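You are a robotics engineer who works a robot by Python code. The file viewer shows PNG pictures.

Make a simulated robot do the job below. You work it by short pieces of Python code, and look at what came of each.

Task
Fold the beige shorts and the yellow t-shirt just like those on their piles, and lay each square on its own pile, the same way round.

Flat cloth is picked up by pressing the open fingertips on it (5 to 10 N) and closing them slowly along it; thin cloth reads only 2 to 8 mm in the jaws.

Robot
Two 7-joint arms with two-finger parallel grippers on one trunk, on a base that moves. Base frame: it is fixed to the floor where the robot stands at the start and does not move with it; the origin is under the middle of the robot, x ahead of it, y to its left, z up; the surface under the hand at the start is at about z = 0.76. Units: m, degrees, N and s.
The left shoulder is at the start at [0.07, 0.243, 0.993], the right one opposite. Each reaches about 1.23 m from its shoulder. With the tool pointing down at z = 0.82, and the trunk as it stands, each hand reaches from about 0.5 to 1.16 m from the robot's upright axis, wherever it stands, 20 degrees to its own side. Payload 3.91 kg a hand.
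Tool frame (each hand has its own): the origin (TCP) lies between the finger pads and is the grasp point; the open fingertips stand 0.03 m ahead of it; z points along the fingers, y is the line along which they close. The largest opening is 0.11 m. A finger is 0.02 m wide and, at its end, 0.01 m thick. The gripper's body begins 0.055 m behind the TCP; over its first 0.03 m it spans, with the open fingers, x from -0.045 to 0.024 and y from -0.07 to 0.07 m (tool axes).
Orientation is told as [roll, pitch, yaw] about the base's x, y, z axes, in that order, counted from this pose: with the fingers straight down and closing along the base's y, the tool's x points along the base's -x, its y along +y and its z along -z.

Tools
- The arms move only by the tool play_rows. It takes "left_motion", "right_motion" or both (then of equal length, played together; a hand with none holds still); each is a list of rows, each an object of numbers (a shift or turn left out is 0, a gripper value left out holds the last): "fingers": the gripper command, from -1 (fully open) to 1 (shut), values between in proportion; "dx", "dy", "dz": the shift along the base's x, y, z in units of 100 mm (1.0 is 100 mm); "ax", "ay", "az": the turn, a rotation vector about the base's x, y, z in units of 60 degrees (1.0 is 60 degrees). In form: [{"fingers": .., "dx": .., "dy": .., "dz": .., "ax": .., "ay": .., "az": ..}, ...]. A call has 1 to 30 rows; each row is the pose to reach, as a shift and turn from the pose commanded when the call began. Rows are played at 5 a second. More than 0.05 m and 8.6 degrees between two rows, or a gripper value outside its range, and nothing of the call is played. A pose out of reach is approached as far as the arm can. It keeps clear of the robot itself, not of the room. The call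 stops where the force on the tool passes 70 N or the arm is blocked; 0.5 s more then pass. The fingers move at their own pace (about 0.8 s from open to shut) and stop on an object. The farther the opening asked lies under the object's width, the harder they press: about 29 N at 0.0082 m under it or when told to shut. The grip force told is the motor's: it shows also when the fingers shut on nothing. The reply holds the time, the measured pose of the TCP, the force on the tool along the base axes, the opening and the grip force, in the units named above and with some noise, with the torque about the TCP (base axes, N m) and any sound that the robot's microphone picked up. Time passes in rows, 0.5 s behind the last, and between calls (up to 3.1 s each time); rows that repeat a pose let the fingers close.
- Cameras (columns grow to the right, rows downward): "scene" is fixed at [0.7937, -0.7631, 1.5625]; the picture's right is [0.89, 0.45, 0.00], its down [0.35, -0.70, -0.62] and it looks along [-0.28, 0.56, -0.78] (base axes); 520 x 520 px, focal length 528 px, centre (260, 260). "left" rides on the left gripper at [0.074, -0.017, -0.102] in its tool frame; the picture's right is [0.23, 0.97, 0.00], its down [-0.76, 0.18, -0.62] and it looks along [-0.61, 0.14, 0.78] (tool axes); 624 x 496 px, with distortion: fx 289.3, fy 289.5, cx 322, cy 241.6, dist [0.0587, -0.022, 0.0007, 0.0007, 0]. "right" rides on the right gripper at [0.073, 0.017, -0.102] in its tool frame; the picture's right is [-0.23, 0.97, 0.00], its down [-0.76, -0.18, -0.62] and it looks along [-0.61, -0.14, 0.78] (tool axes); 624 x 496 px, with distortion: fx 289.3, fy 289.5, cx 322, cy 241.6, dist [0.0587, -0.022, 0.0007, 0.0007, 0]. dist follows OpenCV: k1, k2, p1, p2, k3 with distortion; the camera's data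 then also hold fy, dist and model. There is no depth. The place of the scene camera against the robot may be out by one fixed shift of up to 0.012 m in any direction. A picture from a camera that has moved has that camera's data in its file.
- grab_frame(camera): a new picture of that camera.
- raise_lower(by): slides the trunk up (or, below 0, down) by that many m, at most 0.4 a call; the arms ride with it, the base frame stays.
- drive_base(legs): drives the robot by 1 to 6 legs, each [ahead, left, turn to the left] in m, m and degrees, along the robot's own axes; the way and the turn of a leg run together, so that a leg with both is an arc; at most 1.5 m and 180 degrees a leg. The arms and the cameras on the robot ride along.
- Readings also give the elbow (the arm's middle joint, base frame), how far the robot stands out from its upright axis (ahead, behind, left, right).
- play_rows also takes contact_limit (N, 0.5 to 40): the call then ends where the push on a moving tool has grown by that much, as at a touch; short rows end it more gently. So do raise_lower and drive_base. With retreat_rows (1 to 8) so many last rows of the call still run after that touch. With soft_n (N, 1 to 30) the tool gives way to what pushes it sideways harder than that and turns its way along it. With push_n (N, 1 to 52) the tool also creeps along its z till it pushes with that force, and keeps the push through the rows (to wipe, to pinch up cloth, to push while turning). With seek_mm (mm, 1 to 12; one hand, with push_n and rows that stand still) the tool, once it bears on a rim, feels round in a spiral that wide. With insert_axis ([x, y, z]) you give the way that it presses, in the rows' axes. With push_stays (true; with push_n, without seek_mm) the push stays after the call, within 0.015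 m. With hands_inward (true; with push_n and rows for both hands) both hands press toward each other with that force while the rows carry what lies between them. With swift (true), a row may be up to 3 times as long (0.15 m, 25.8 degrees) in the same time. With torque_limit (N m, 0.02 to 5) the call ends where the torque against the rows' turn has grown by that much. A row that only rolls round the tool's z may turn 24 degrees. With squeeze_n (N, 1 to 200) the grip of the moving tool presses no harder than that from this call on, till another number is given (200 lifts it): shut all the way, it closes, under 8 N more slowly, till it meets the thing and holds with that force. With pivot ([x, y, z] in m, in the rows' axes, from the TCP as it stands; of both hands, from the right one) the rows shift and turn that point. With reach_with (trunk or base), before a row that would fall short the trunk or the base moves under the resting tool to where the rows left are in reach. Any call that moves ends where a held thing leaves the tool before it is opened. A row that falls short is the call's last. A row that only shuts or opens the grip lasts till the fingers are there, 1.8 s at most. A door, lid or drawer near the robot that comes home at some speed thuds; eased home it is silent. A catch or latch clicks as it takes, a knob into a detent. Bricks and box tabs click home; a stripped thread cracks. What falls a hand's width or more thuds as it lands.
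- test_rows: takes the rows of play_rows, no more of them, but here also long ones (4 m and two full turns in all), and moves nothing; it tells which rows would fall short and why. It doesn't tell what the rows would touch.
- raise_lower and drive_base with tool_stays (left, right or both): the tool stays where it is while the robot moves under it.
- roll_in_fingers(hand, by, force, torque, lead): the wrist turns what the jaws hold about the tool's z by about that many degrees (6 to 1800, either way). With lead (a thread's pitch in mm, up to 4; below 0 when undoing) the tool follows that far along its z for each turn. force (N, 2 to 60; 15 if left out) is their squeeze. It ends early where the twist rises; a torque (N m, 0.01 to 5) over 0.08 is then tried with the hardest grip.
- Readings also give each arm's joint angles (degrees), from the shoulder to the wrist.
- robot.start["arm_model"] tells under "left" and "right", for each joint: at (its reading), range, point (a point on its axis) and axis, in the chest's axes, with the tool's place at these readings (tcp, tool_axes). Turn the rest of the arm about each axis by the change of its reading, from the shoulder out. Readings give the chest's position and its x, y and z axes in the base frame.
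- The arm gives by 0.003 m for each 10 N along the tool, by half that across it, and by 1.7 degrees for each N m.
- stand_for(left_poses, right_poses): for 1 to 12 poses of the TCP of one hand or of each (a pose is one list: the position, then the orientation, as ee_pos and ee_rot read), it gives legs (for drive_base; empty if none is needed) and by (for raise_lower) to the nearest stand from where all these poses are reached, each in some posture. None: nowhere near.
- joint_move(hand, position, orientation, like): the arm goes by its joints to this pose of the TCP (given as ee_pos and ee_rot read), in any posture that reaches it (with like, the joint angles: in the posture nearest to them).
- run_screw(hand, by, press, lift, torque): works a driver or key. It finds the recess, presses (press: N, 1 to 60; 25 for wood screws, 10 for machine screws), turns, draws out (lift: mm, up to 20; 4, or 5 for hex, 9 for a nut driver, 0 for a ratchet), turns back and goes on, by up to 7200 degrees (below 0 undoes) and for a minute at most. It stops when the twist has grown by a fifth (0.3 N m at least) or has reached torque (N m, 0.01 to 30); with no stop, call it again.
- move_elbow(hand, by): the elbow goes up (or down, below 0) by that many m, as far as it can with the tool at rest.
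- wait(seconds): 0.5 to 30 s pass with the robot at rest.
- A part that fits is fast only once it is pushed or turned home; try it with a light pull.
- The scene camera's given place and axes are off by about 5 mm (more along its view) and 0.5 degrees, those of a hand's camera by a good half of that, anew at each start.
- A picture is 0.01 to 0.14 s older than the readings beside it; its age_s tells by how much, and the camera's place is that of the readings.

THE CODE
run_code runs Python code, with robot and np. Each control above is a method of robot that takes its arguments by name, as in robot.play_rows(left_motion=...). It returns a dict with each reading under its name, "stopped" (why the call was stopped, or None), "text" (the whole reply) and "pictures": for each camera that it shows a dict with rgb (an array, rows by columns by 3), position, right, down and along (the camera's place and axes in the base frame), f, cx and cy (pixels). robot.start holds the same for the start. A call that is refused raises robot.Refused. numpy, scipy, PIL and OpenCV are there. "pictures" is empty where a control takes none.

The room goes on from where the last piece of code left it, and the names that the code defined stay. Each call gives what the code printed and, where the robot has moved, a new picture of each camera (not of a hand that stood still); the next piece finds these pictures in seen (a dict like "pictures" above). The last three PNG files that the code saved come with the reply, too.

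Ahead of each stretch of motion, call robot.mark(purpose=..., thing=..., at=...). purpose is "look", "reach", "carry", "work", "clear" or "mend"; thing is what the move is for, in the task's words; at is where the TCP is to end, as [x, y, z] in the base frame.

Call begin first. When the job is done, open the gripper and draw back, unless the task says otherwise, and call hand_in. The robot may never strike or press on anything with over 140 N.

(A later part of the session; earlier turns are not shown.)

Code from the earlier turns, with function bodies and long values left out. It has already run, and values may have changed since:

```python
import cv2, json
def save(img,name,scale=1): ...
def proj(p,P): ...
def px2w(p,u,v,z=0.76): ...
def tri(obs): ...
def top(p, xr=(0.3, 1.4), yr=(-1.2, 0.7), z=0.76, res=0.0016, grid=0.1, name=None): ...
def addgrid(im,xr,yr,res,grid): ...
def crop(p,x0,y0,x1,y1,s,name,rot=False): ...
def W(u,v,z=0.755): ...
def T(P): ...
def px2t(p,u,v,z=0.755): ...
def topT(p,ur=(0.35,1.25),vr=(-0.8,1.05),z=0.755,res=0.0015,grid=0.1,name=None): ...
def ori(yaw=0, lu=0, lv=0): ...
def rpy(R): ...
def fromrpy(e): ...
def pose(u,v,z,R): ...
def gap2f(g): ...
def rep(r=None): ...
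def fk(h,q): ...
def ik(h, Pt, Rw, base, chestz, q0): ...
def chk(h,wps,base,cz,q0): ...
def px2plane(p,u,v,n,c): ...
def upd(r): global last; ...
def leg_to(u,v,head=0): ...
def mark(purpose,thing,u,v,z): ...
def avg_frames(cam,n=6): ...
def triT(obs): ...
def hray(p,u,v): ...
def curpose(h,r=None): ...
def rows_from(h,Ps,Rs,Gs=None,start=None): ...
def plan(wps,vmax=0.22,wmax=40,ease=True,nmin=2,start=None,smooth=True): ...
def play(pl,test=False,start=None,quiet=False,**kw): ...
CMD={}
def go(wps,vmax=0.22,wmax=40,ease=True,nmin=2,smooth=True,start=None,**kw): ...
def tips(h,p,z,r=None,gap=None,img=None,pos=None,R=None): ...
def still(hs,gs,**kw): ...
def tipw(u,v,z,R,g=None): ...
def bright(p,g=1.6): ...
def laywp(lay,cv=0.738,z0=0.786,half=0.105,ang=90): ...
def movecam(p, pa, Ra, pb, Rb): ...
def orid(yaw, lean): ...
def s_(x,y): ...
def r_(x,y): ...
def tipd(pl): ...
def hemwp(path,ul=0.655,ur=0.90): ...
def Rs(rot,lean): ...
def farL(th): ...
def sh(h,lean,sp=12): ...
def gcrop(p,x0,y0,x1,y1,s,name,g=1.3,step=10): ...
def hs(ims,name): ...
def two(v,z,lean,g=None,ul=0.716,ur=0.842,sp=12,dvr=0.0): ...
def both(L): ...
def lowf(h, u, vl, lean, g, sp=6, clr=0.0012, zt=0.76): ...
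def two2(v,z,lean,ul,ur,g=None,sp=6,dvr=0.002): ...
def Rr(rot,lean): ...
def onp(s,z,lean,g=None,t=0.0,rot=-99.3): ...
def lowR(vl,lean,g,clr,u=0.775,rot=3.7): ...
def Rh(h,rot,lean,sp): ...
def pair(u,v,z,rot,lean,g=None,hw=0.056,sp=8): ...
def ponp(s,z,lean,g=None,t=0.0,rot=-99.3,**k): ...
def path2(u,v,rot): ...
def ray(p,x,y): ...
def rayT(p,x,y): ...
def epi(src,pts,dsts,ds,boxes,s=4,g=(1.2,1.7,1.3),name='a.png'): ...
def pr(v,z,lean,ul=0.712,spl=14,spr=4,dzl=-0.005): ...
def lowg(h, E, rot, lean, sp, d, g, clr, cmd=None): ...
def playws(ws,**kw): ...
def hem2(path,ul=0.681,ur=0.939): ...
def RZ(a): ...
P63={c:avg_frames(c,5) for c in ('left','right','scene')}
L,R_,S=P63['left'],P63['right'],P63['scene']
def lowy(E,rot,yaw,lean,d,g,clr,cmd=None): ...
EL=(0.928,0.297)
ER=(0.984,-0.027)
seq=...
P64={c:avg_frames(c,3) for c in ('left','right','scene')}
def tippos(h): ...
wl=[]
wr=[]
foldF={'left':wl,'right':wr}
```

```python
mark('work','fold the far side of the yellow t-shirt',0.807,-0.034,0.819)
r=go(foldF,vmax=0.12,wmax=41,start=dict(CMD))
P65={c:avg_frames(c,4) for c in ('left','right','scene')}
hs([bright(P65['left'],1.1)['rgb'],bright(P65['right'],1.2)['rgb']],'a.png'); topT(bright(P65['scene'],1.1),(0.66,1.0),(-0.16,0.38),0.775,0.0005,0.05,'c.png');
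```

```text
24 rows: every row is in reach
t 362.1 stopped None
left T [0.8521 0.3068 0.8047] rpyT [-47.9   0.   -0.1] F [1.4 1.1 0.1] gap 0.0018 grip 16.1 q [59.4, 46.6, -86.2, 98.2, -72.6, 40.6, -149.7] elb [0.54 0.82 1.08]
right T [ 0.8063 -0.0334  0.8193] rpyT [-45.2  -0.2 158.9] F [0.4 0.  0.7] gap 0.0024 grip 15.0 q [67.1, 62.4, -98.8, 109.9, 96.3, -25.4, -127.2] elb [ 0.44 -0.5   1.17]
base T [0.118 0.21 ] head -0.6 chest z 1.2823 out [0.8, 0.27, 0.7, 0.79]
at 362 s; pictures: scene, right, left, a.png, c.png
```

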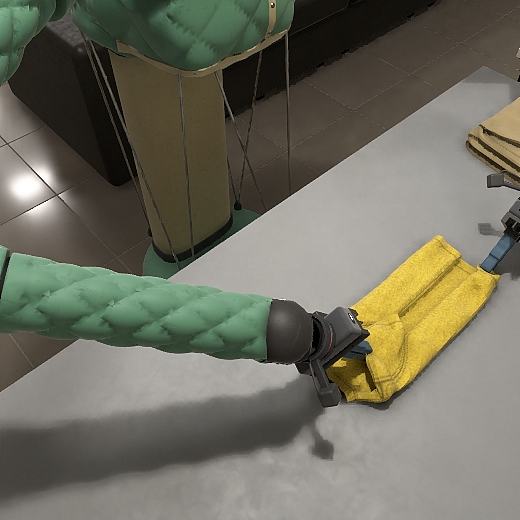

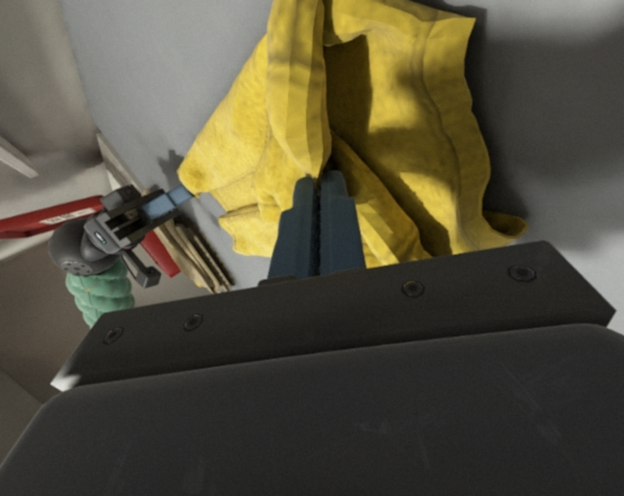

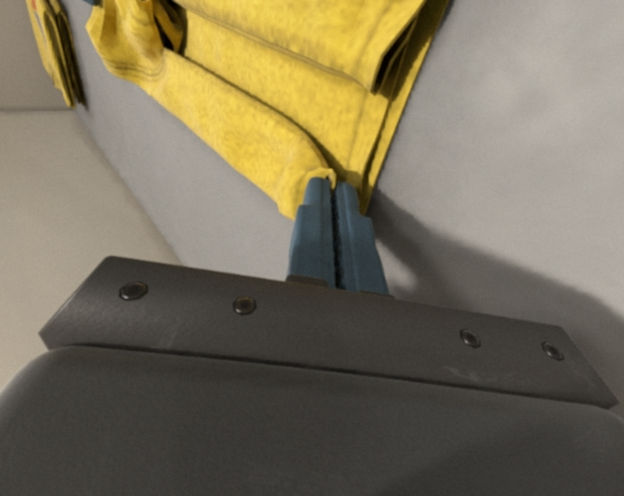

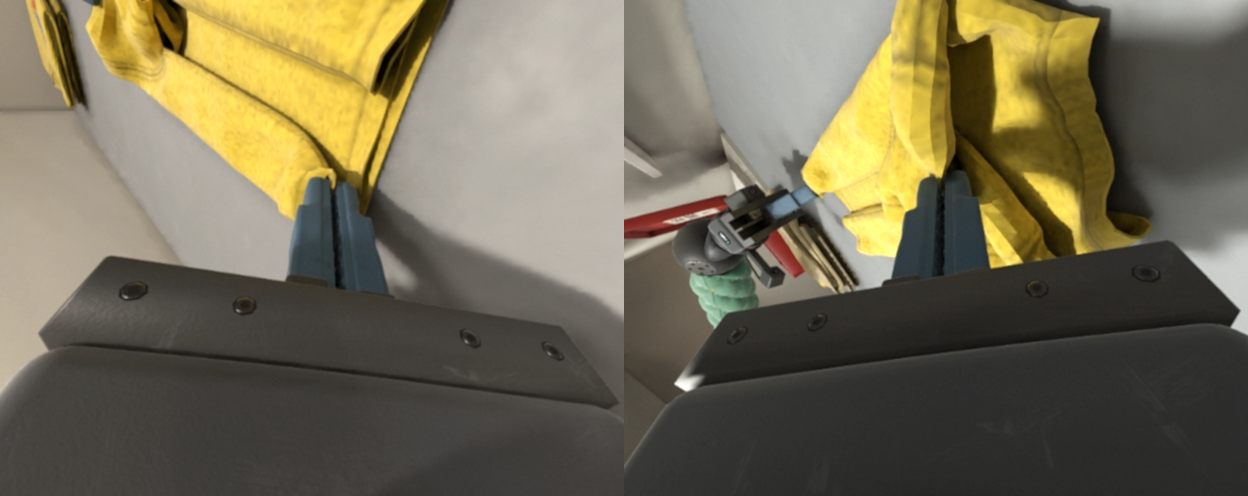

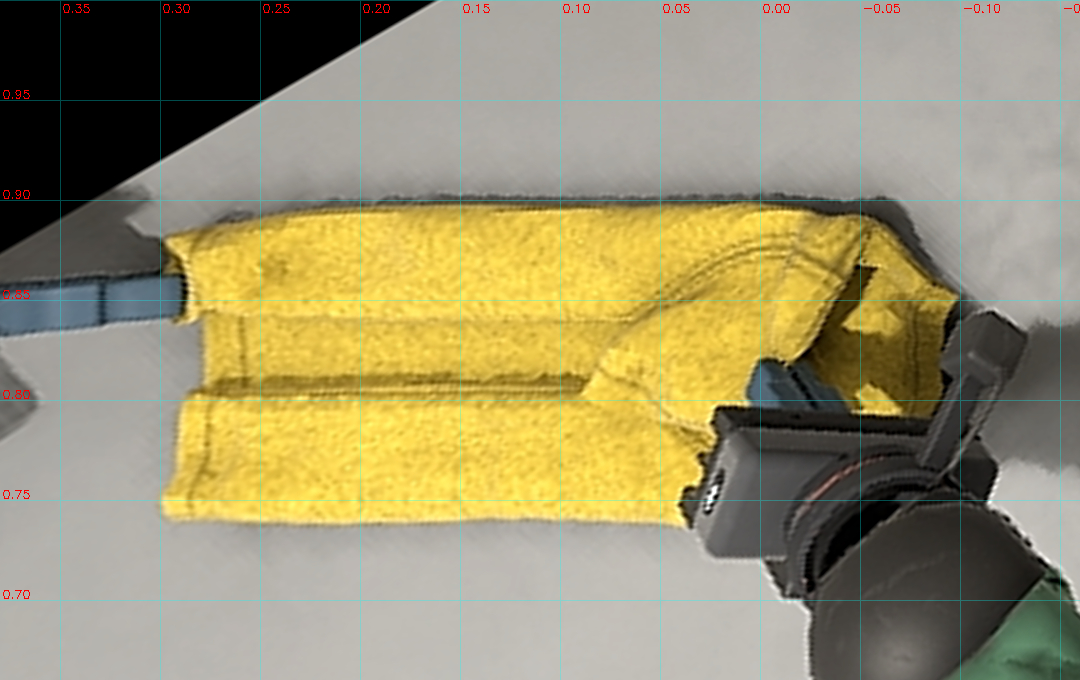

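```python
mark('work','fold the far side of the yellow t-shirt',0.807,-0.034,0.815)
r=go({'left':[tipw(0.854,0.284,0.781,ori(0,0,-48))],'right':[tipw(0.815,-0.014,0.794,RZ(-21)*ori(180,0,45))]},vmax=0.03,start=dict(CMD),quiet=True)
mark('clear','yellow t-shirt',0.80,-0.06,0.86)
r=still(['left','right'],[0.015])
wl=[tipw(0.854,0.31,0.802,ori(0,0,-48)),tipw(0.835,0.33,0.825,Rh('left',0,-46,1),0.02),tipw(0.775,0.335,0.825,Rh('left',0,-42,4),0.035),tipw(0.752,0.332,0.818,Rh('left',0,-39,6),0.043),tipw(0.750,0.322,0.803,Rh('left',0,-37,6),0.045)]
wr=[tipw(0.807,-0.035,0.817,RZ(-21)*ori(180,0,45)),tipw(0.812,-0.03,0.87,Rh('right',-16,32,0),0.02),tipw(0.845,0.12,0.89,Rh('right',-6,2,3),0.035),tipw(0.868,0.27,0.855,Rh('right',0,-26,6),0.043),tipw(0.869,0.322,0.803,Rh('right',0,-37,6),0.045)]
mark('reach','hem corners of the yellow t-shirt',0.872,0.34,0.827)
r=go({'left':wl,'right':wr},vmax=0.2,wmax=40,start=dict(CMD))
P66={c:avg_frames(c,6) for c in ('left','right','scene')}
hs([bright(P66['left'],1.1)['rgb'],bright(P66['right'],1.3)['rgb']],'a.png'); topT(bright(P66['scene'],1.1),(0.66,1.0),(-0.16,0.38),0.775,0.0005,0.05,'c.png');
```

```text
2 rows: every row is in reach
16 rows: every row is in reach
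t 372.5 stopped None
left T [0.7468 0.3403 0.8267] rpyT [-37.   -4.8   3.5] F [1.  0.8 0.2] gap 0.0437 grip 0.1 q [63.4, 55.4, -93.5, 117.5, -103.4, 39.3, -119.2] elb [0.49 0.87 1.13]
right T [0.8708 0.3408 0.8274] rpyT [ 36.9  -4.7 176.3] F [ 0.4 -0.1  0.2] gap 0.0448 grip 0.0 q [83.8, -3.4, -116.3, 70.2, 88.9, -100.2, -103.0] elb [0.72 0.03 1.21]
base T [0.118 0.21 ] head -0.6 chest z 1.2824 out [0.86, 0.27, 0.75, 0.31]
at 373 s; pictures: scene, right, left, a.png, c.png
```

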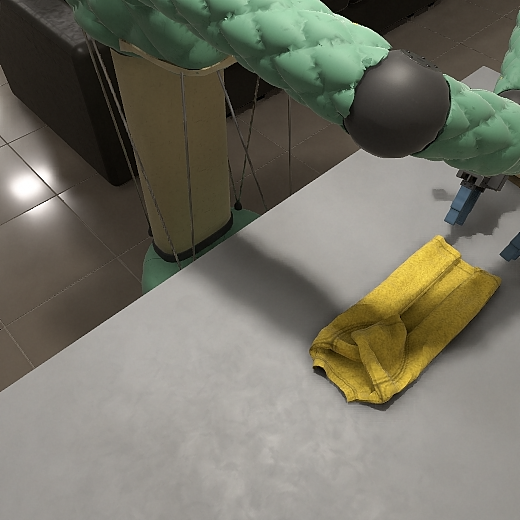

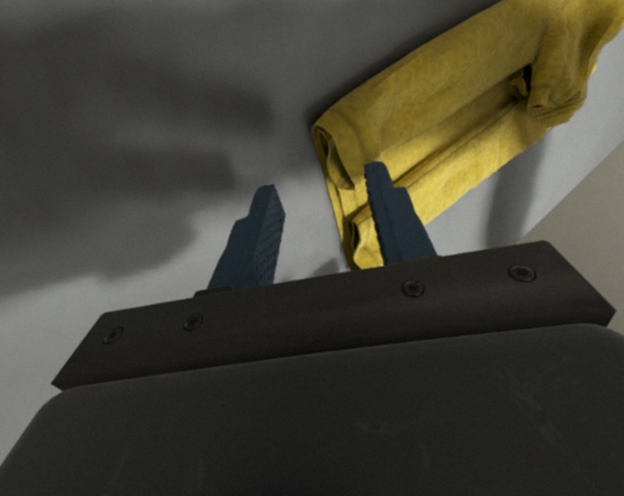

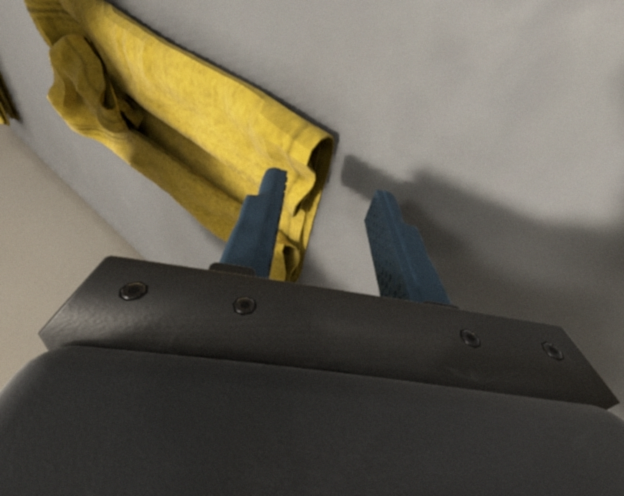

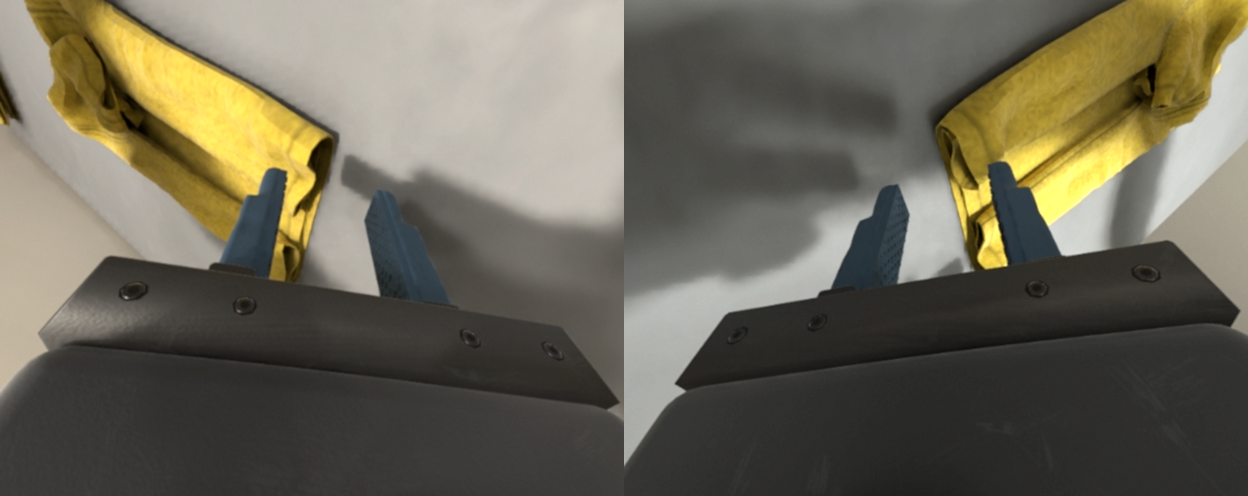

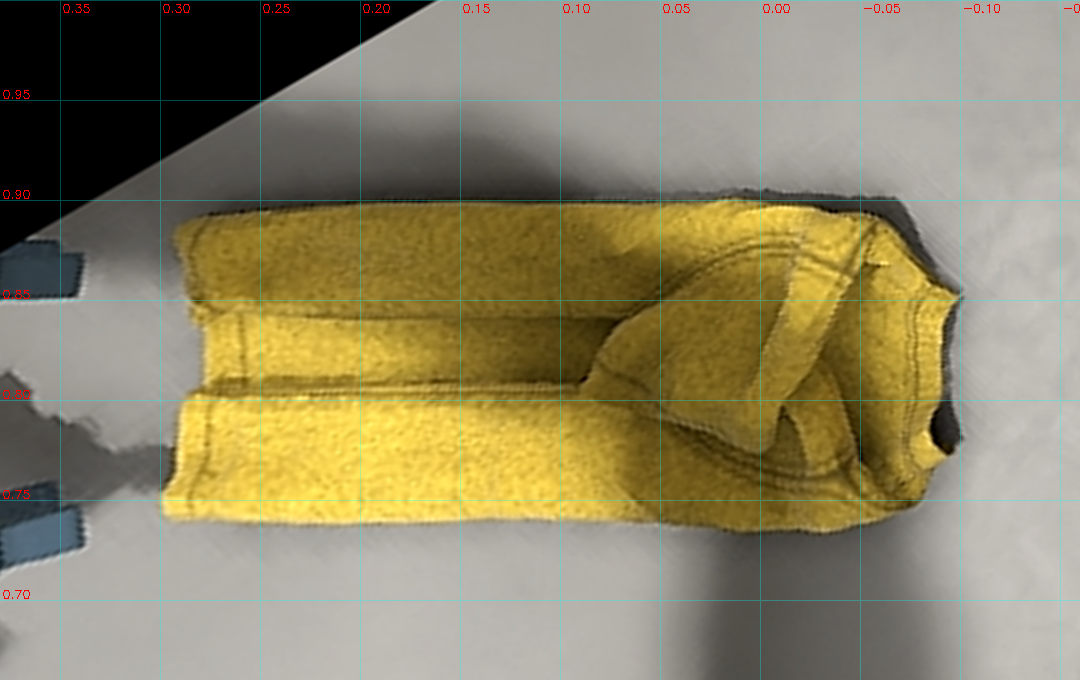

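```python
L,R_,S=P66['left'],P66['right'],P66['scene']
gcrop(L,260,110,380,290,6,'a.png',1.25); gcrop(R_,290,100,410,280,6,'b.png',1.6)
for xy in [(334,138),(328,170),(320,205),(311,240),(313,150),(310,175)]: print('L',xy,[np.round(px2t(L,*xy,z)[:2],3).tolist() for z in (0.763,0.767,0.772,0.778,0.785)])
for xy in [(311,130),(319,160),(328,190),(337,225),(328,135),(340,165)]: print('R',xy,[np.round(px2t(R_,*xy,z)[:2],3).tolist() for z in (0.763,0.767,0.772,0.778,0.785)])
for xy in [(314,371),(348,402),(309,352),(381,404)]: print('S',xy,[np.round(px2t(S,*xy,z)[:2],3).tolist() for z in (0.765,0.772,0.78)])
```

```text
L (334, 138) [[0.74, 0.297], [0.738, 0.3], [0.735, 0.303], [0.732, 0.306], [0.729, 0.31]]
L (328, 170) [[0.761, 0.299], [0.759, 0.302], [0.755, 0.304], [0.751, 0.308], [0.747, 0.312]]
L (320, 205) [[0.79, 0.301], [0.787, 0.303], [0.783, 0.306], [0.777, 0.309], [0.772, 0.313]]
L (311, 240) [[0.826, 0.301], [0.822, 0.304], [0.817, 0.306], [0.81, 0.31], [0.802, 0.313]]
L (313, 150) [[0.754, 0.284], [0.752, 0.287], [0.749, 0.29], [0.745, 0.294], [0.741, 0.299]]
L (310, 175) [[0.773, 0.286], [0.77, 0.289], [0.766, 0.292], [0.762, 0.296], [0.757, 0.301]]
R (311, 130) [[0.882, 0.296], [0.884, 0.298], [0.887, 0.301], [0.89, 0.304], [0.893, 0.309]]
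R (319, 160) [[0.862, 0.296], [0.865, 0.298], [0.868, 0.301], [0.871, 0.304], [0.876, 0.308]]
R (328, 190) [[0.838, 0.295], [0.841, 0.297], [0.845, 0.3], [0.849, 0.304], [0.855, 0.308]]
R (337, 225) [[0.804, 0.295], [0.808, 0.297], [0.813, 0.3], [0.819, 0.304], [0.826, 0.308]]
R (328, 135) [[0.874, 0.285], [0.876, 0.287], [0.879, 0.291], [0.882, 0.294], [0.886, 0.299]]
R (340, 165) [[0.85, 0.28], [0.853, 0.283], [0.856, 0.286], [0.86, 0.291], [0.865, 0.295]]
S (314, 371) [[0.777, -0.095], [0.78, -0.098], [0.782, -0.101]]
S (348, 402) [[0.852, -0.095], [0.853, -0.097], [0.855, -0.101]]
S (309, 352) [[0.747, -0.075], [0.75, -0.079], [0.752, -0.082]]
S (381, 404) [[0.889, -0.059], [0.89, -0.062], [0.892, -0.066]]
at 373 s; pictures: a.png, b.png
```

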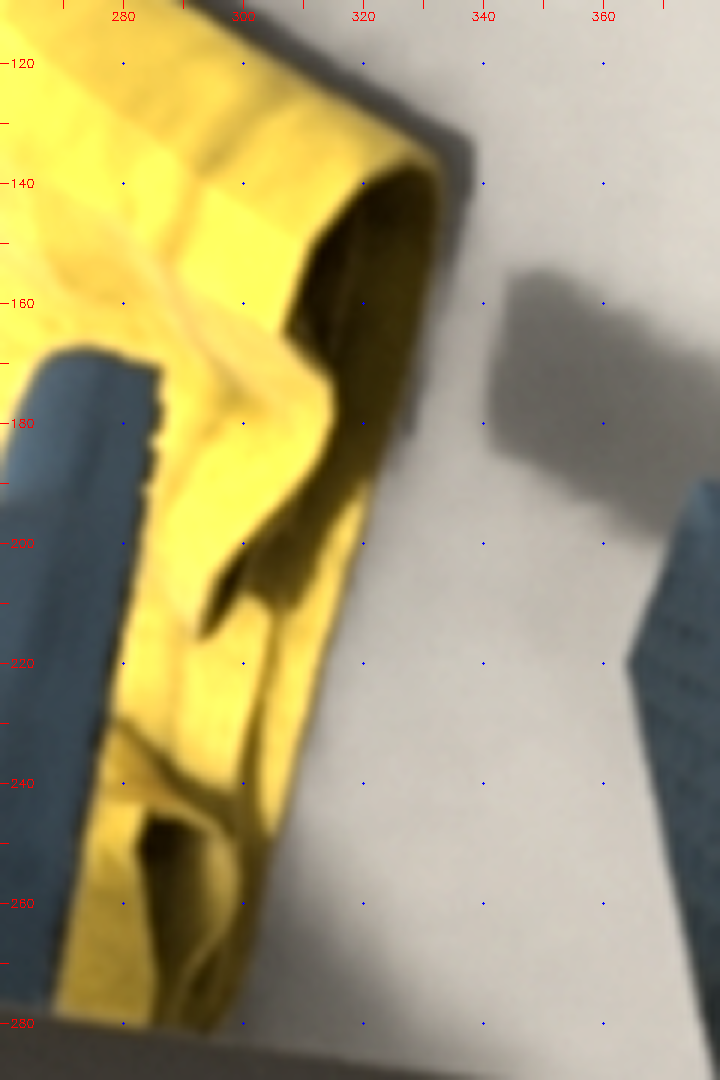

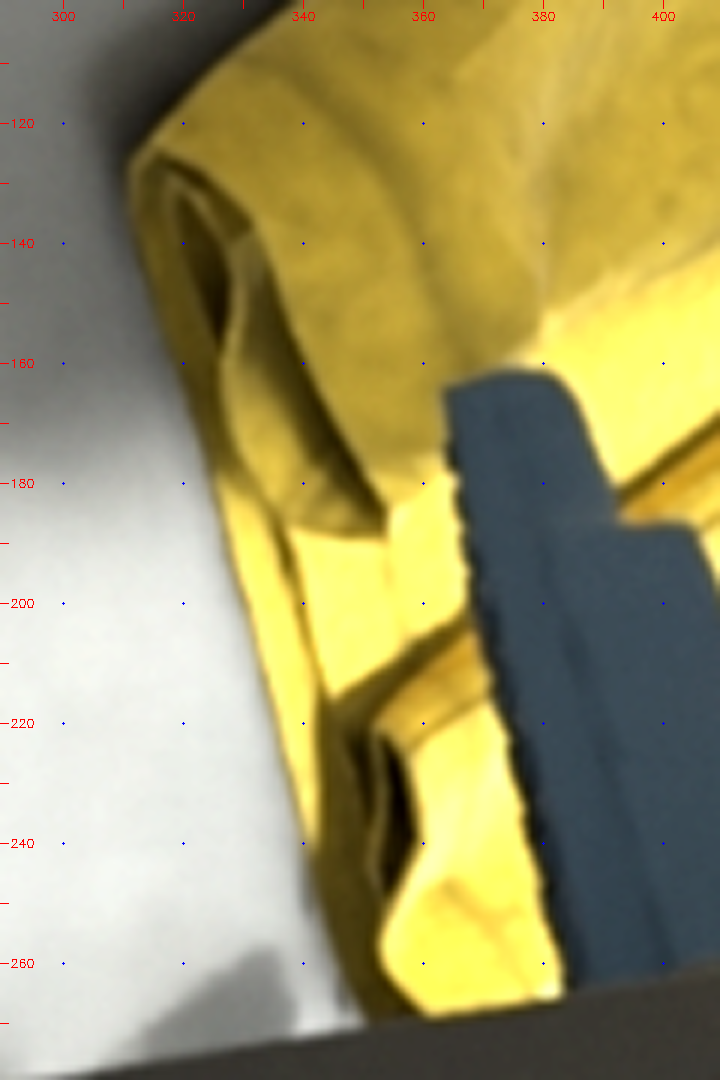

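```python
EL=(0.752,0.298); ER=(0.871,0.296)
mark('reach','hem corners of the yellow t-shirt',0.873,0.29,0.793)
r=go({'left':[lowg('left',EL,0,-34,6,-0.018,0.042,0.005),lowg('left',EL,0,-32,6,-0.002,0.04,0.0005)],'right':[lowg('right',ER,0,-34,6,-0.018,0.042,0.005),lowg('right',ER,0,-32,6,-0.002,0.04,0.0005)]},vmax=0.06,wmax=25,start=dict(CMD),quiet=True)
seq=[(0.002,0.04,0.032),(0.006,0.037,0.025),(0.010,0.031,0.018),(0.013,0.025,0.014),(0.016,0.019,0.0),(0.019,0.013,0.0),(0.021,0.007,0.0),(0.021,0.005,0.0),(0.021,0.005,0.0),(0.021,0.005,0.0)]
r=playws({'left':[lowg('left',EL,0,-32,6,d,g,0.0006,c) for d,g,c in seq],'right':[lowg('right',ER,0,-32,6,d,g,0.0006,c) for d,g,c in seq]},squeeze_n=15); rep()
P67={c:avg_frames(c,3) for c in ('left','right','scene')}
hs([cv2.resize(bright(P67['left'],1.2)['rgb'][110:290,250:420],None,fx=5,fy=5,interpolation=cv2.INTER_CUBIC),cv2.resize(bright(P67['right'],1.6)['rgb'][110:290,240:410],None,fx=5,fy=5,interpolation=cv2.INTER_CUBIC)],'a.png'); topT(bright(P67['scene'],1.1),(0.66,1.0),(-0.16,0.38),0.775,0.0005,0.05,'c.png');
print(tippos('left'),tippos('right'))
```

```text
6 rows: every row is in reach
t 376.8 stopped None
left T [0.7487 0.2907 0.7937] rpyT [-32.2  -5.3   3. ] F [0.3 0.6 3.4] gap 0.0038 grip 15.3 q [62.7, 48.6, -95.0, 115.1, -112.8, 43.2, -110.2] elb [0.53 0.83 1.1 ]
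right T [0.873  0.2887 0.7947] rpyT [ 31.9  -5.3 176.8] F [-0.  -0.4  2. ] gap 0.0046 grip 15.9 q [82.6, 2.6, -116.5, 74.8, 86.7, -94.0, -103.8] elb [ 0.72 -0.03  1.2 ]
base T [0.118 0.21 ] head -0.6 chest z 1.2822 out [0.86, 0.27, 0.71, 0.32]
[0.7519 0.2749 0.7684] [0.8697 0.273  0.7693]
at 377 s; pictures: scene, right, left, a.png, c.png
```

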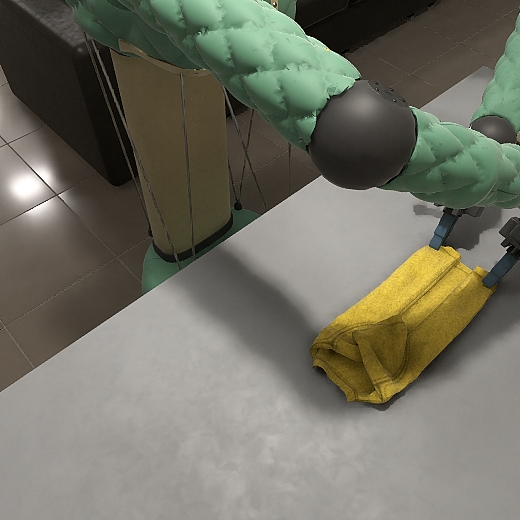

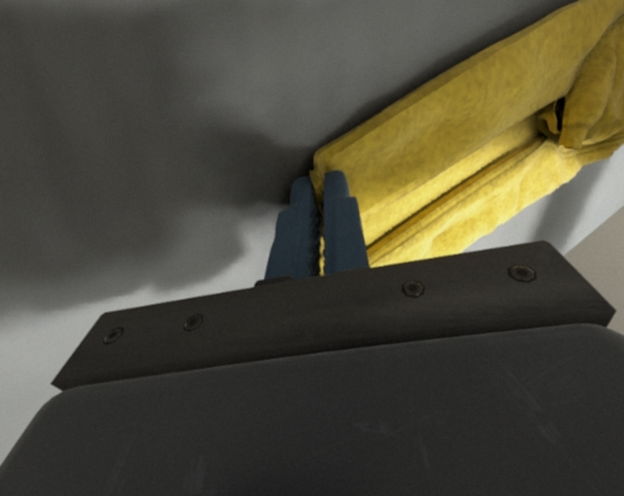

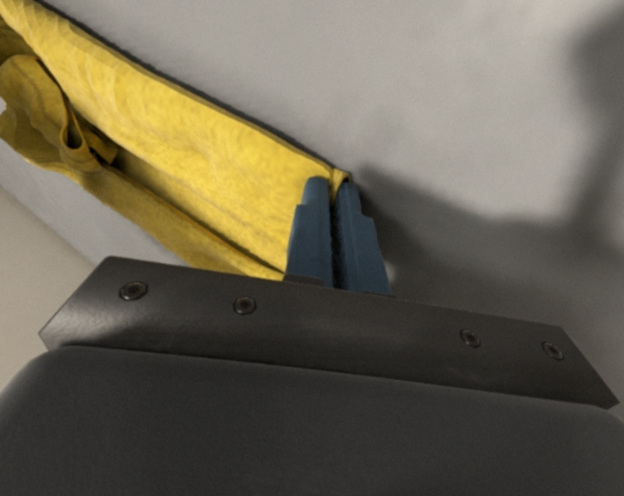

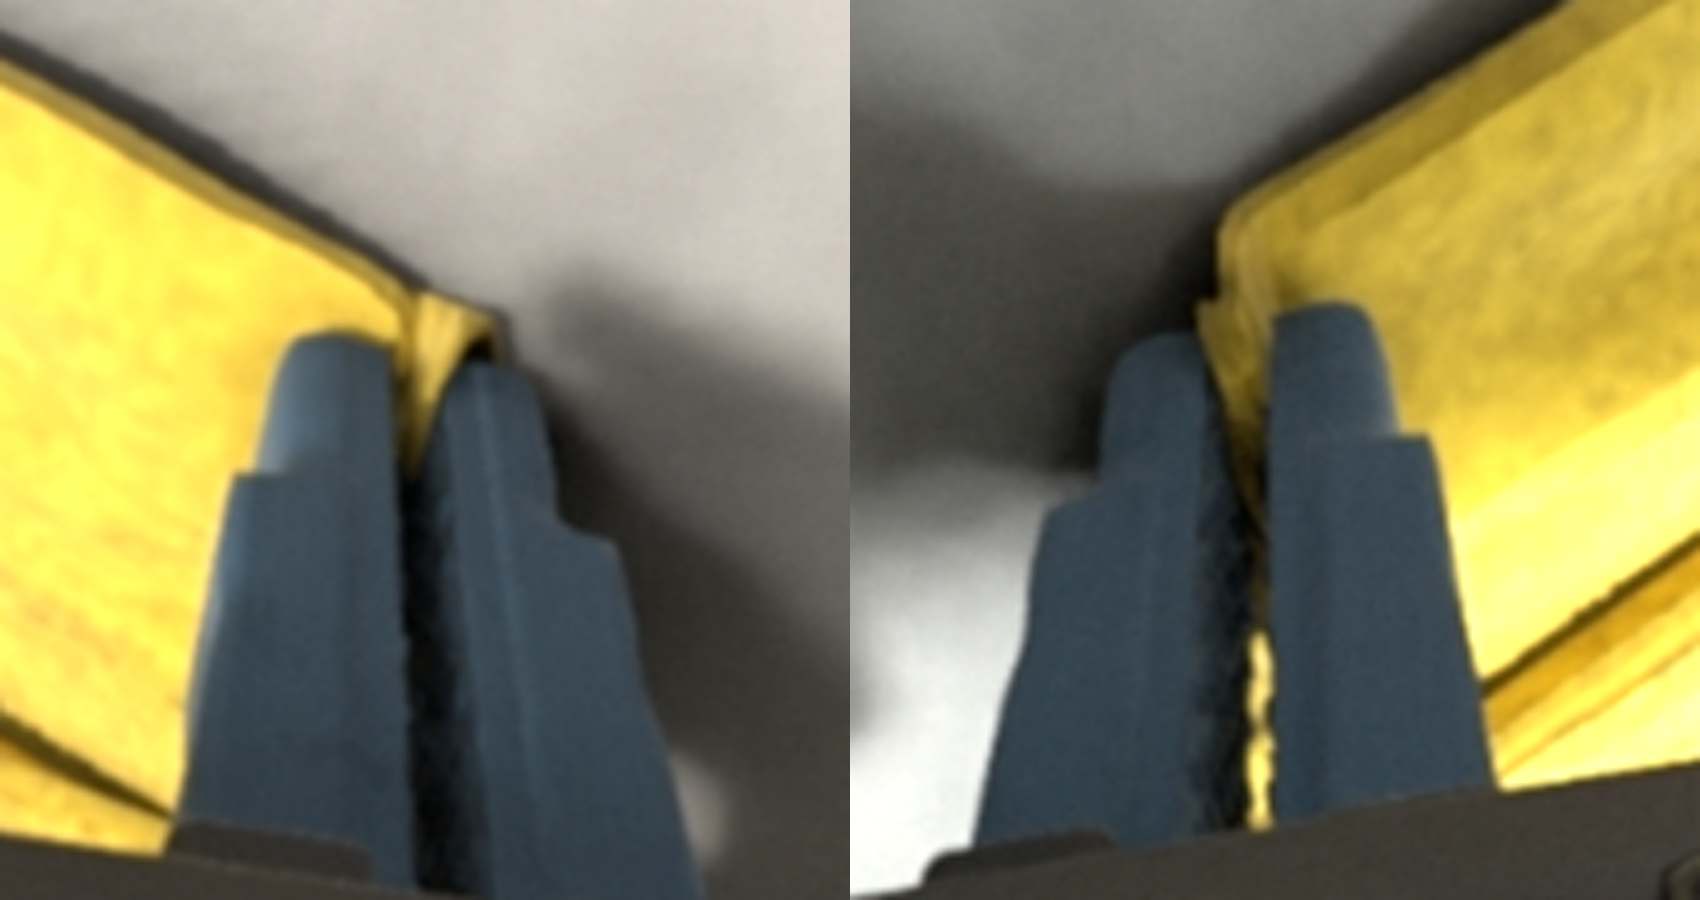

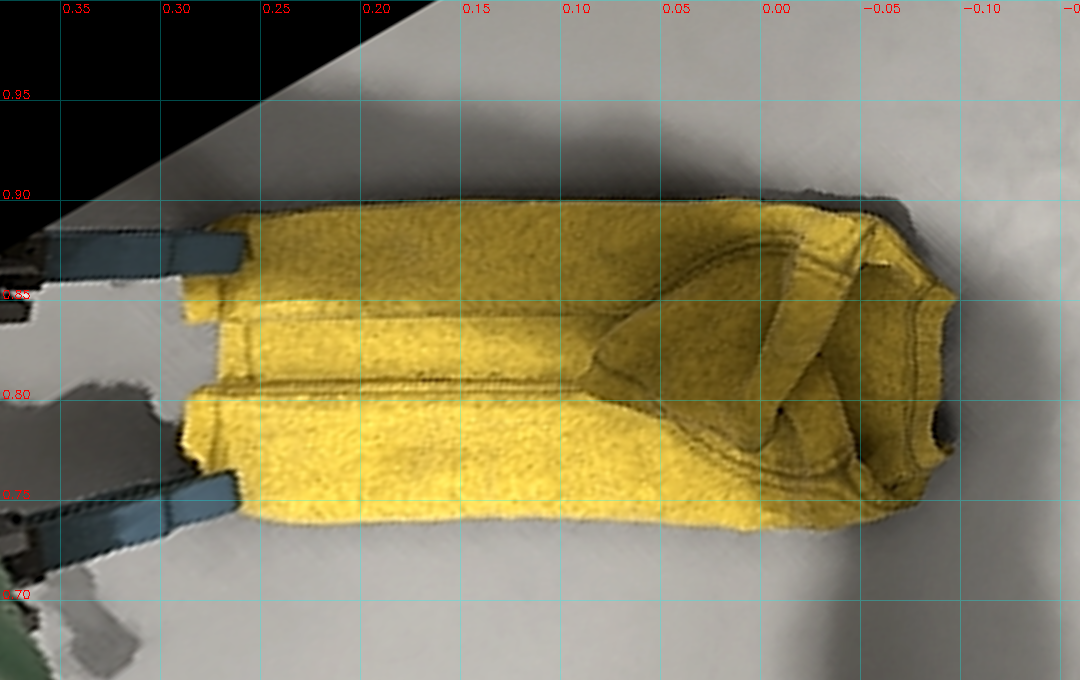

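```python
def t2(v,z,lean,ul,ur,g=None): return two(v,z,lean,g,ul,ur,6,-0.002)
arc=[t2(0.262,0.82,-30,0.751,0.871),t2(0.215,0.884,-19,0.751,0.872),t2(0.145,0.921,-3,0.752,0.873),t2(0.072,0.925,12,0.753,0.874),t2(0.003,0.897,27,0.754,0.875),t2(-0.044,0.853,38,0.754,0.875),t2(-0.071,0.808,45,0.754,0.875)]
mark('work','fold the yellow t-shirt in half',0.877,-0.094,0.83)
r=go(both(arc),vmax=0.125,wmax=35,start=dict(CMD))
P68={c:avg_frames(c,4) for c in ('left','right','scene')}
hs([bright(P68['left'],1.2)['rgb'],bright(P68['right'],1.4)['rgb']],'a.png'); topT(bright(P68['scene'],1.1),(0.66,1.0),(-0.16,0.2),0.78,0.0005,0.05,'c.png');
```

```text
23 rows: every row is in reach
t 382.5 stopped None
left T [ 0.7507 -0.0925  0.8284] rpyT [45.2 -4.2 -4.4] F [-0.9 -0.4 -0.1] gap 0.0028 grip 12.8 q [82.1, -21.1, -119.5, 66.5, -93.7, 107.2, -92.8] elb [0.68 0.22 1.2 ]
right T [ 0.8763 -0.0939  0.8294] rpyT [ -45.4   -4.4 -176.1] F [-0.2  0.2  0.5] gap 0.0038 grip 13.9 q [64.9, 56.6, -88.4, 90.3, 123.9, -57.0, -169.1] elb [ 0.48 -0.47  1.14]
base T [0.118 0.21 ] head -0.6 chest z 1.2832 out [0.87, 0.27, 0.32, 0.76]
at 383 s; pictures: scene, right, left, a.png, c.png
```

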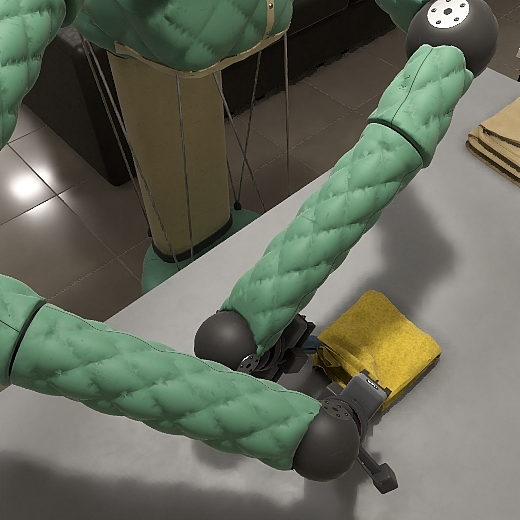

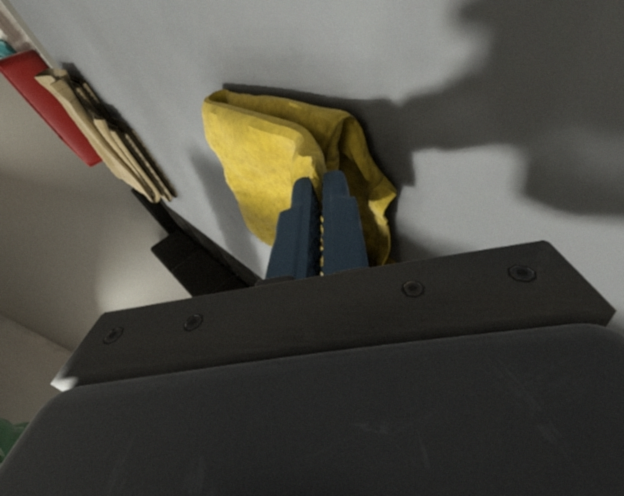

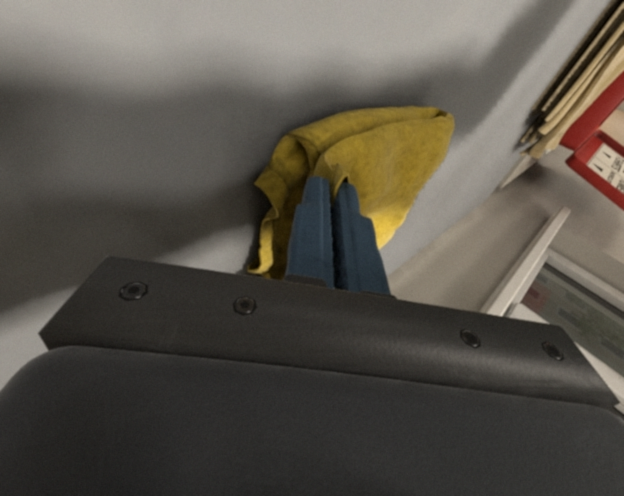

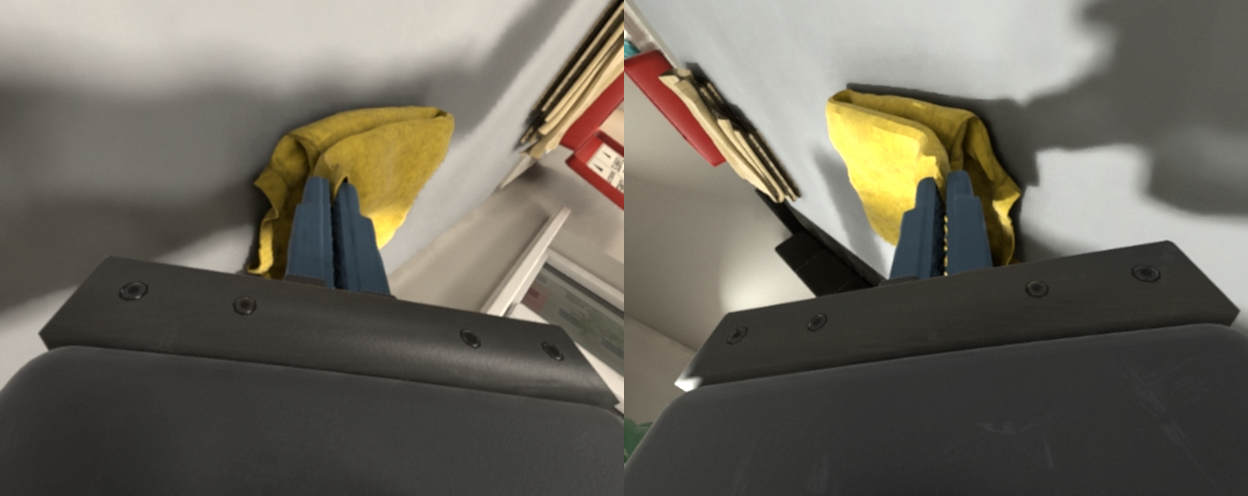

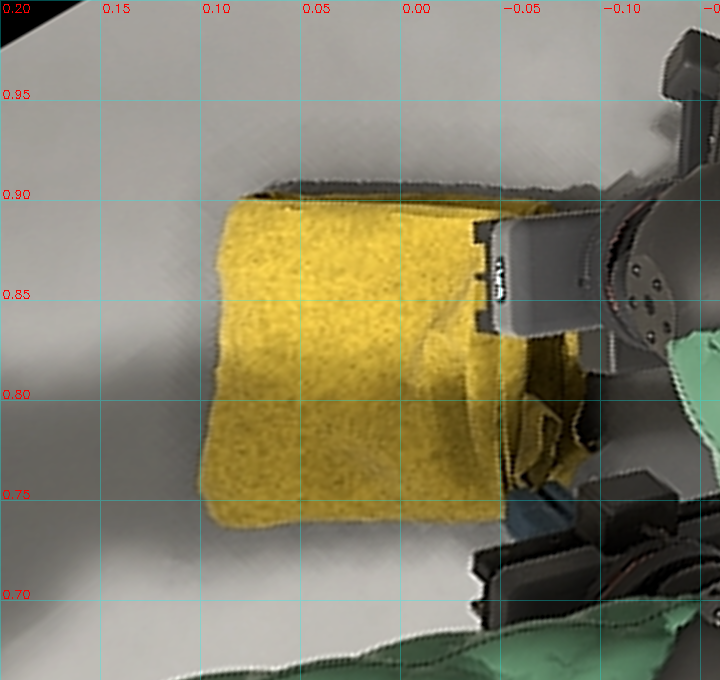

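```python
def t3(v,z,lean,ul,ur,g=None,sp=7,dvr=0.0): return two(v,z,lean,g,ul,ur,sp,dvr)
w=[t2(-0.094,0.832,41,0.752,0.877,0.016),t2(-0.085,0.878,28,0.752,0.877,0.02),t3(0.03,0.895,-3,0.753,0.875,0.035),t3(0.115,0.855,-26,0.754,0.874,0.045,dvr=-0.005),t3(0.125,0.805,-36,0.754,0.874,0.046,dvr=-0.008)]
pl=plan(both(w),0.16,38,start=dict(CMD))
if play(pl,test=True,start=dict(CMD)):
    mark('clear','yellow t-shirt',0.88,-0.11,0.86)
    r=still(['left','right'],[0.016])
    mark('reach','corners of the fold edge of the yellow t-shirt',0.877,0.135,0.83)
    r=play(pl,start=dict(CMD))
    P69={c:avg_frames(c,6) for c in ('left','right','scene')}
    hs([bright(P69['left'],1.2)['rgb'],bright(P69['right'],1.4)['rgb']],'a.png'); gcrop(P69['scene'],280,240,480,440,5,'c.png',1.25)
```

```text
15 rows: every row is in reach
t 387.5 stopped None
left T [0.7507 0.1423 0.8289] rpyT [-36.1  -5.5   4.1] F [0.9 0.9 0.3] gap 0.0469 grip 0.0 q [70.3, 34.7, -101.2, 113.3, -119.7, 40.3, -91.6] elb [0.63 0.73 1.12]
right T [0.8765 0.1347 0.8299] rpyT [ 35.8  -5.5 175.9] F [ 0.3 -0.2  0.3] gap 0.0469 grip 0.0 q [85.4, 17.1, -116.0, 86.8, 82.1, -98.2, -105.3] elb [ 0.71 -0.16  1.23]
base T [0.118 0.21 ] head -0.6 chest z 1.2825 out [0.87, 0.27, 0.6, 0.46]
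at 387 s; pictures: scene, right, left, a.png, c.png
```

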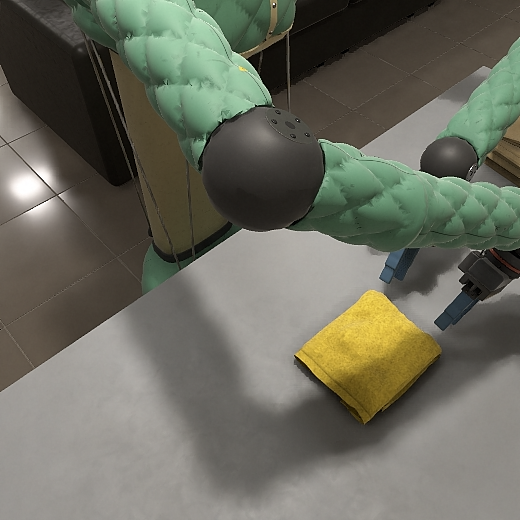

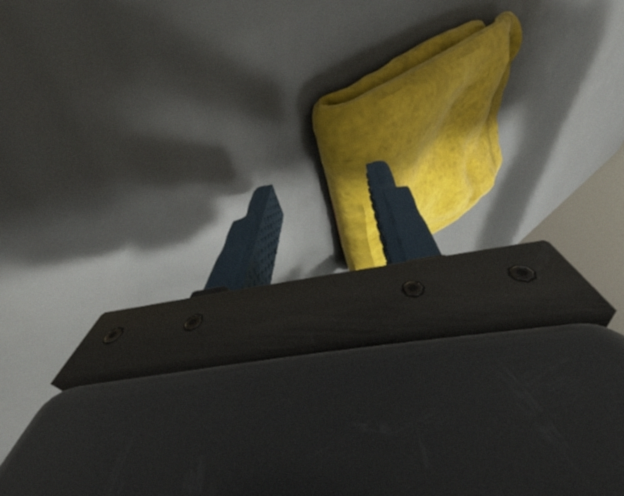

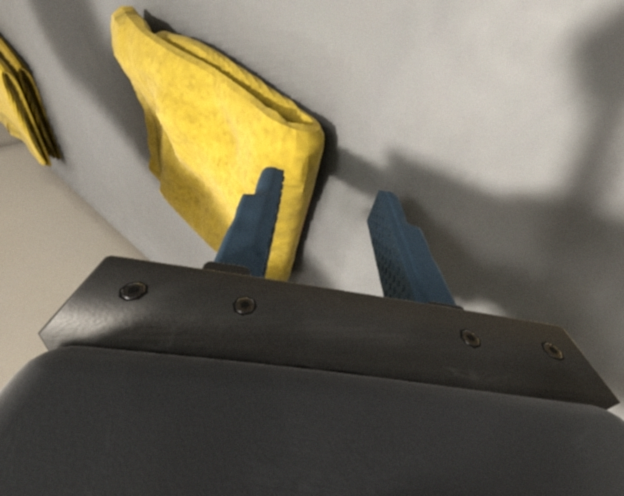

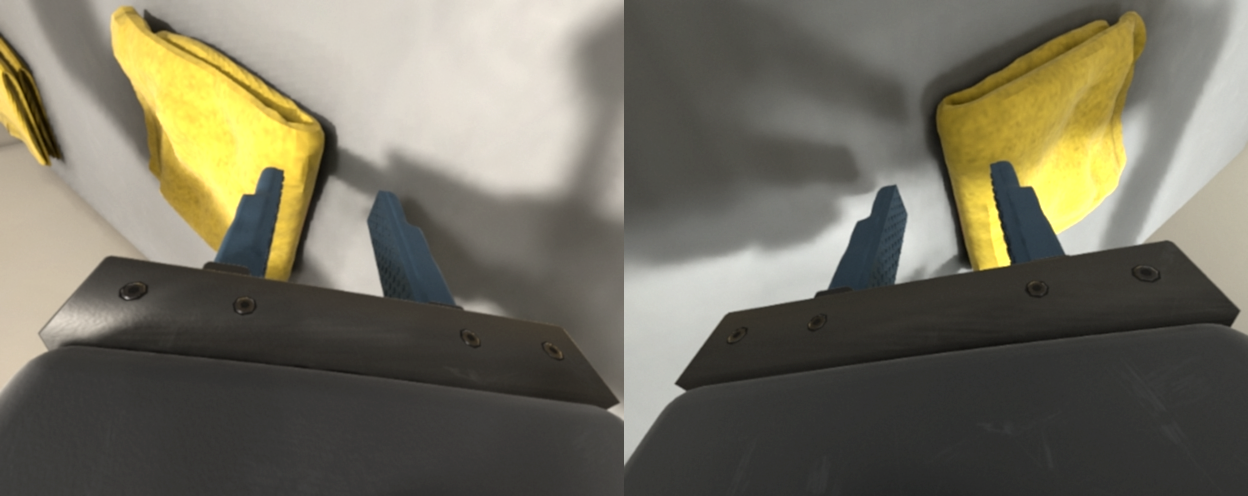

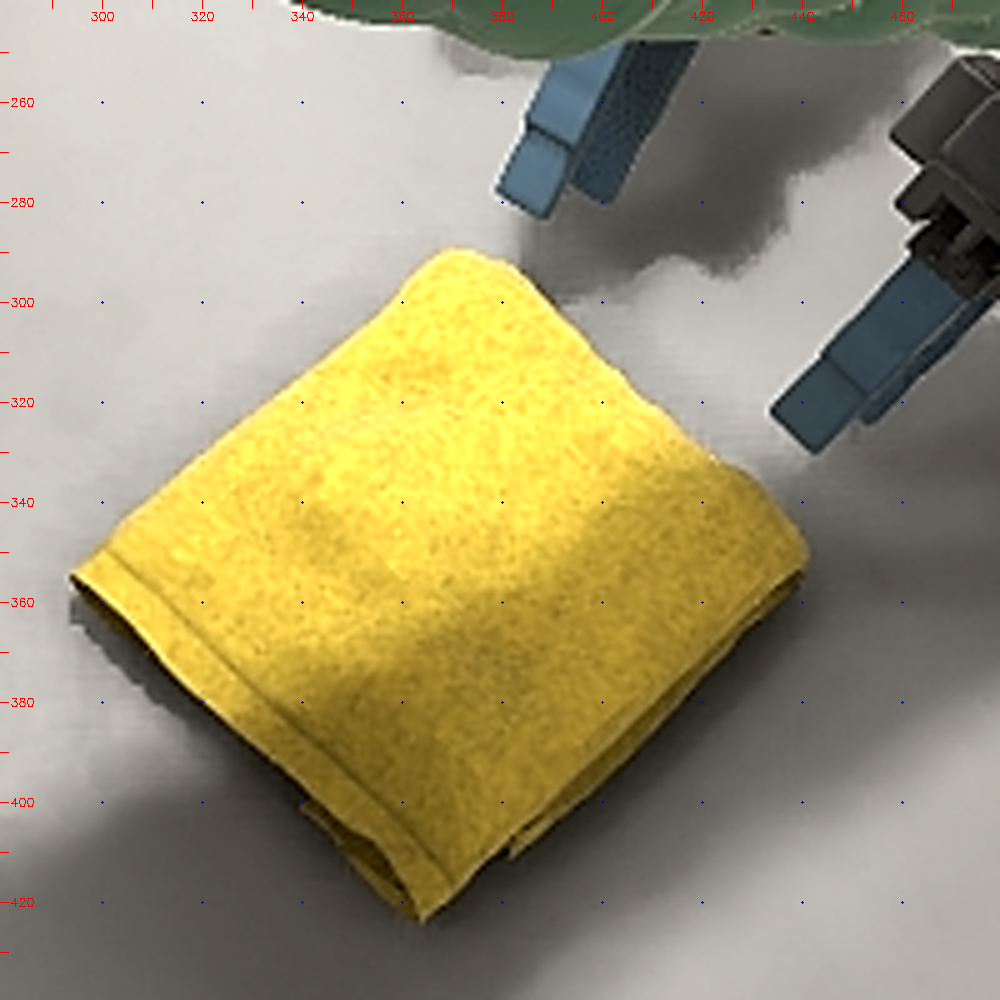

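```python
L,R_,S=P69['left'],P69['right'],P69['scene']
gcrop(L,100,0,350,290,4,'a.png',1.15); gcrop(R_,290,0,540,280,4,'b.png',1.6)
print('near hem corner',triT([(L,122,8),(S,294,355)]),triT([(L,122,8),(R_,497,178)])); print('far hem corner',triT([(R_,511,13),(S,364,424)]),triT([(R_,511,13),(L,150,168)]))
print('far shoulder',triT([(R_,481,22),(S,382,411)]))
print('near fold corner',triT([(L,322,125),(S,370,290)])); print('far fold corner',triT([(R_,313,108),(S,441,351)]))
for xy in [(324,135),(318,170),(308,210),(298,250),(291,275)]: print('L',xy,[np.round(px2t(L,*xy,z)[:2],3).tolist() for z in (0.765,0.77,0.775)])
for xy in [(313,118),(320,155),(330,190),(338,230),(348,265)]: print('R',xy,[np.round(px2t(R_,*xy,z)[:2],3).tolist() for z in (0.765,0.77,0.775)])
for xy in [(383,294),(395,308),(410,322),(428,334),(438,345)]: print('S',xy,[np.round(px2t(S,*xy,z)[:2],3).tolist() for z in (0.775,0.78,0.785)])
```

```text
near hem corner (array([ 0.7373, -0.1016,  0.7733]), [[-0.3, -0.6], [0.2, 0.1]]) (array([ 0.7387, -0.1077,  0.7766]), [[-9.0, -1.2], [-6.1, -0.3]])
far hem corner (array([ 0.8904, -0.1036,  0.7664]), [[0.3, -3.4], [-0.8, -1.1]]) (array([ 0.8865, -0.112 ,  0.7683]), [[8.1, -1.0], [5.5, 0.0]])
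far shoulder (array([ 0.8958, -0.0665,  0.766 ]), [[0.2, -3.8], [-0.9, -1.2]])
near fold corner (array([0.7372, 0.095 , 0.773 ]), [[-0.0, 0.1], [-0.0, 0.0]])
far fold corner (array([0.8992, 0.0881, 0.7685]), [[0.1, 0.6], [0.1, 0.2]])
L (324, 135) [[0.746, 0.093], [0.744, 0.096], [0.741, 0.099]]
L (318, 170) [[0.77, 0.095], [0.767, 0.098], [0.763, 0.101]]
L (308, 210) [[0.806, 0.095], [0.802, 0.098], [0.797, 0.101]]
L (298, 250) [[0.853, 0.095], [0.846, 0.098], [0.84, 0.101]]
L (291, 275) [[0.89, 0.095], [0.882, 0.098], [0.875, 0.101]]
R (313, 118) [[0.893, 0.088], [0.895, 0.091], [0.898, 0.093]]
R (320, 155) [[0.87, 0.089], [0.873, 0.092], [0.876, 0.095]]
R (330, 190) [[0.841, 0.089], [0.845, 0.092], [0.849, 0.094]]
R (338, 230) [[0.803, 0.091], [0.808, 0.094], [0.813, 0.096]]
R (348, 265) [[0.757, 0.09], [0.764, 0.093], [0.77, 0.096]]
S (383, 294) [[0.76, 0.104], [0.761, 0.101], [0.763, 0.097]]
S (395, 308) [[0.794, 0.096], [0.795, 0.093], [0.796, 0.089]]
S (410, 322) [[0.83, 0.092], [0.831, 0.089], [0.832, 0.085]]
S (428, 334) [[0.865, 0.095], [0.866, 0.092], [0.867, 0.088]]
S (438, 345) [[0.89, 0.09], [0.89, 0.086], [0.891, 0.083]]
at 387 s; pictures: a.png, b.png
```

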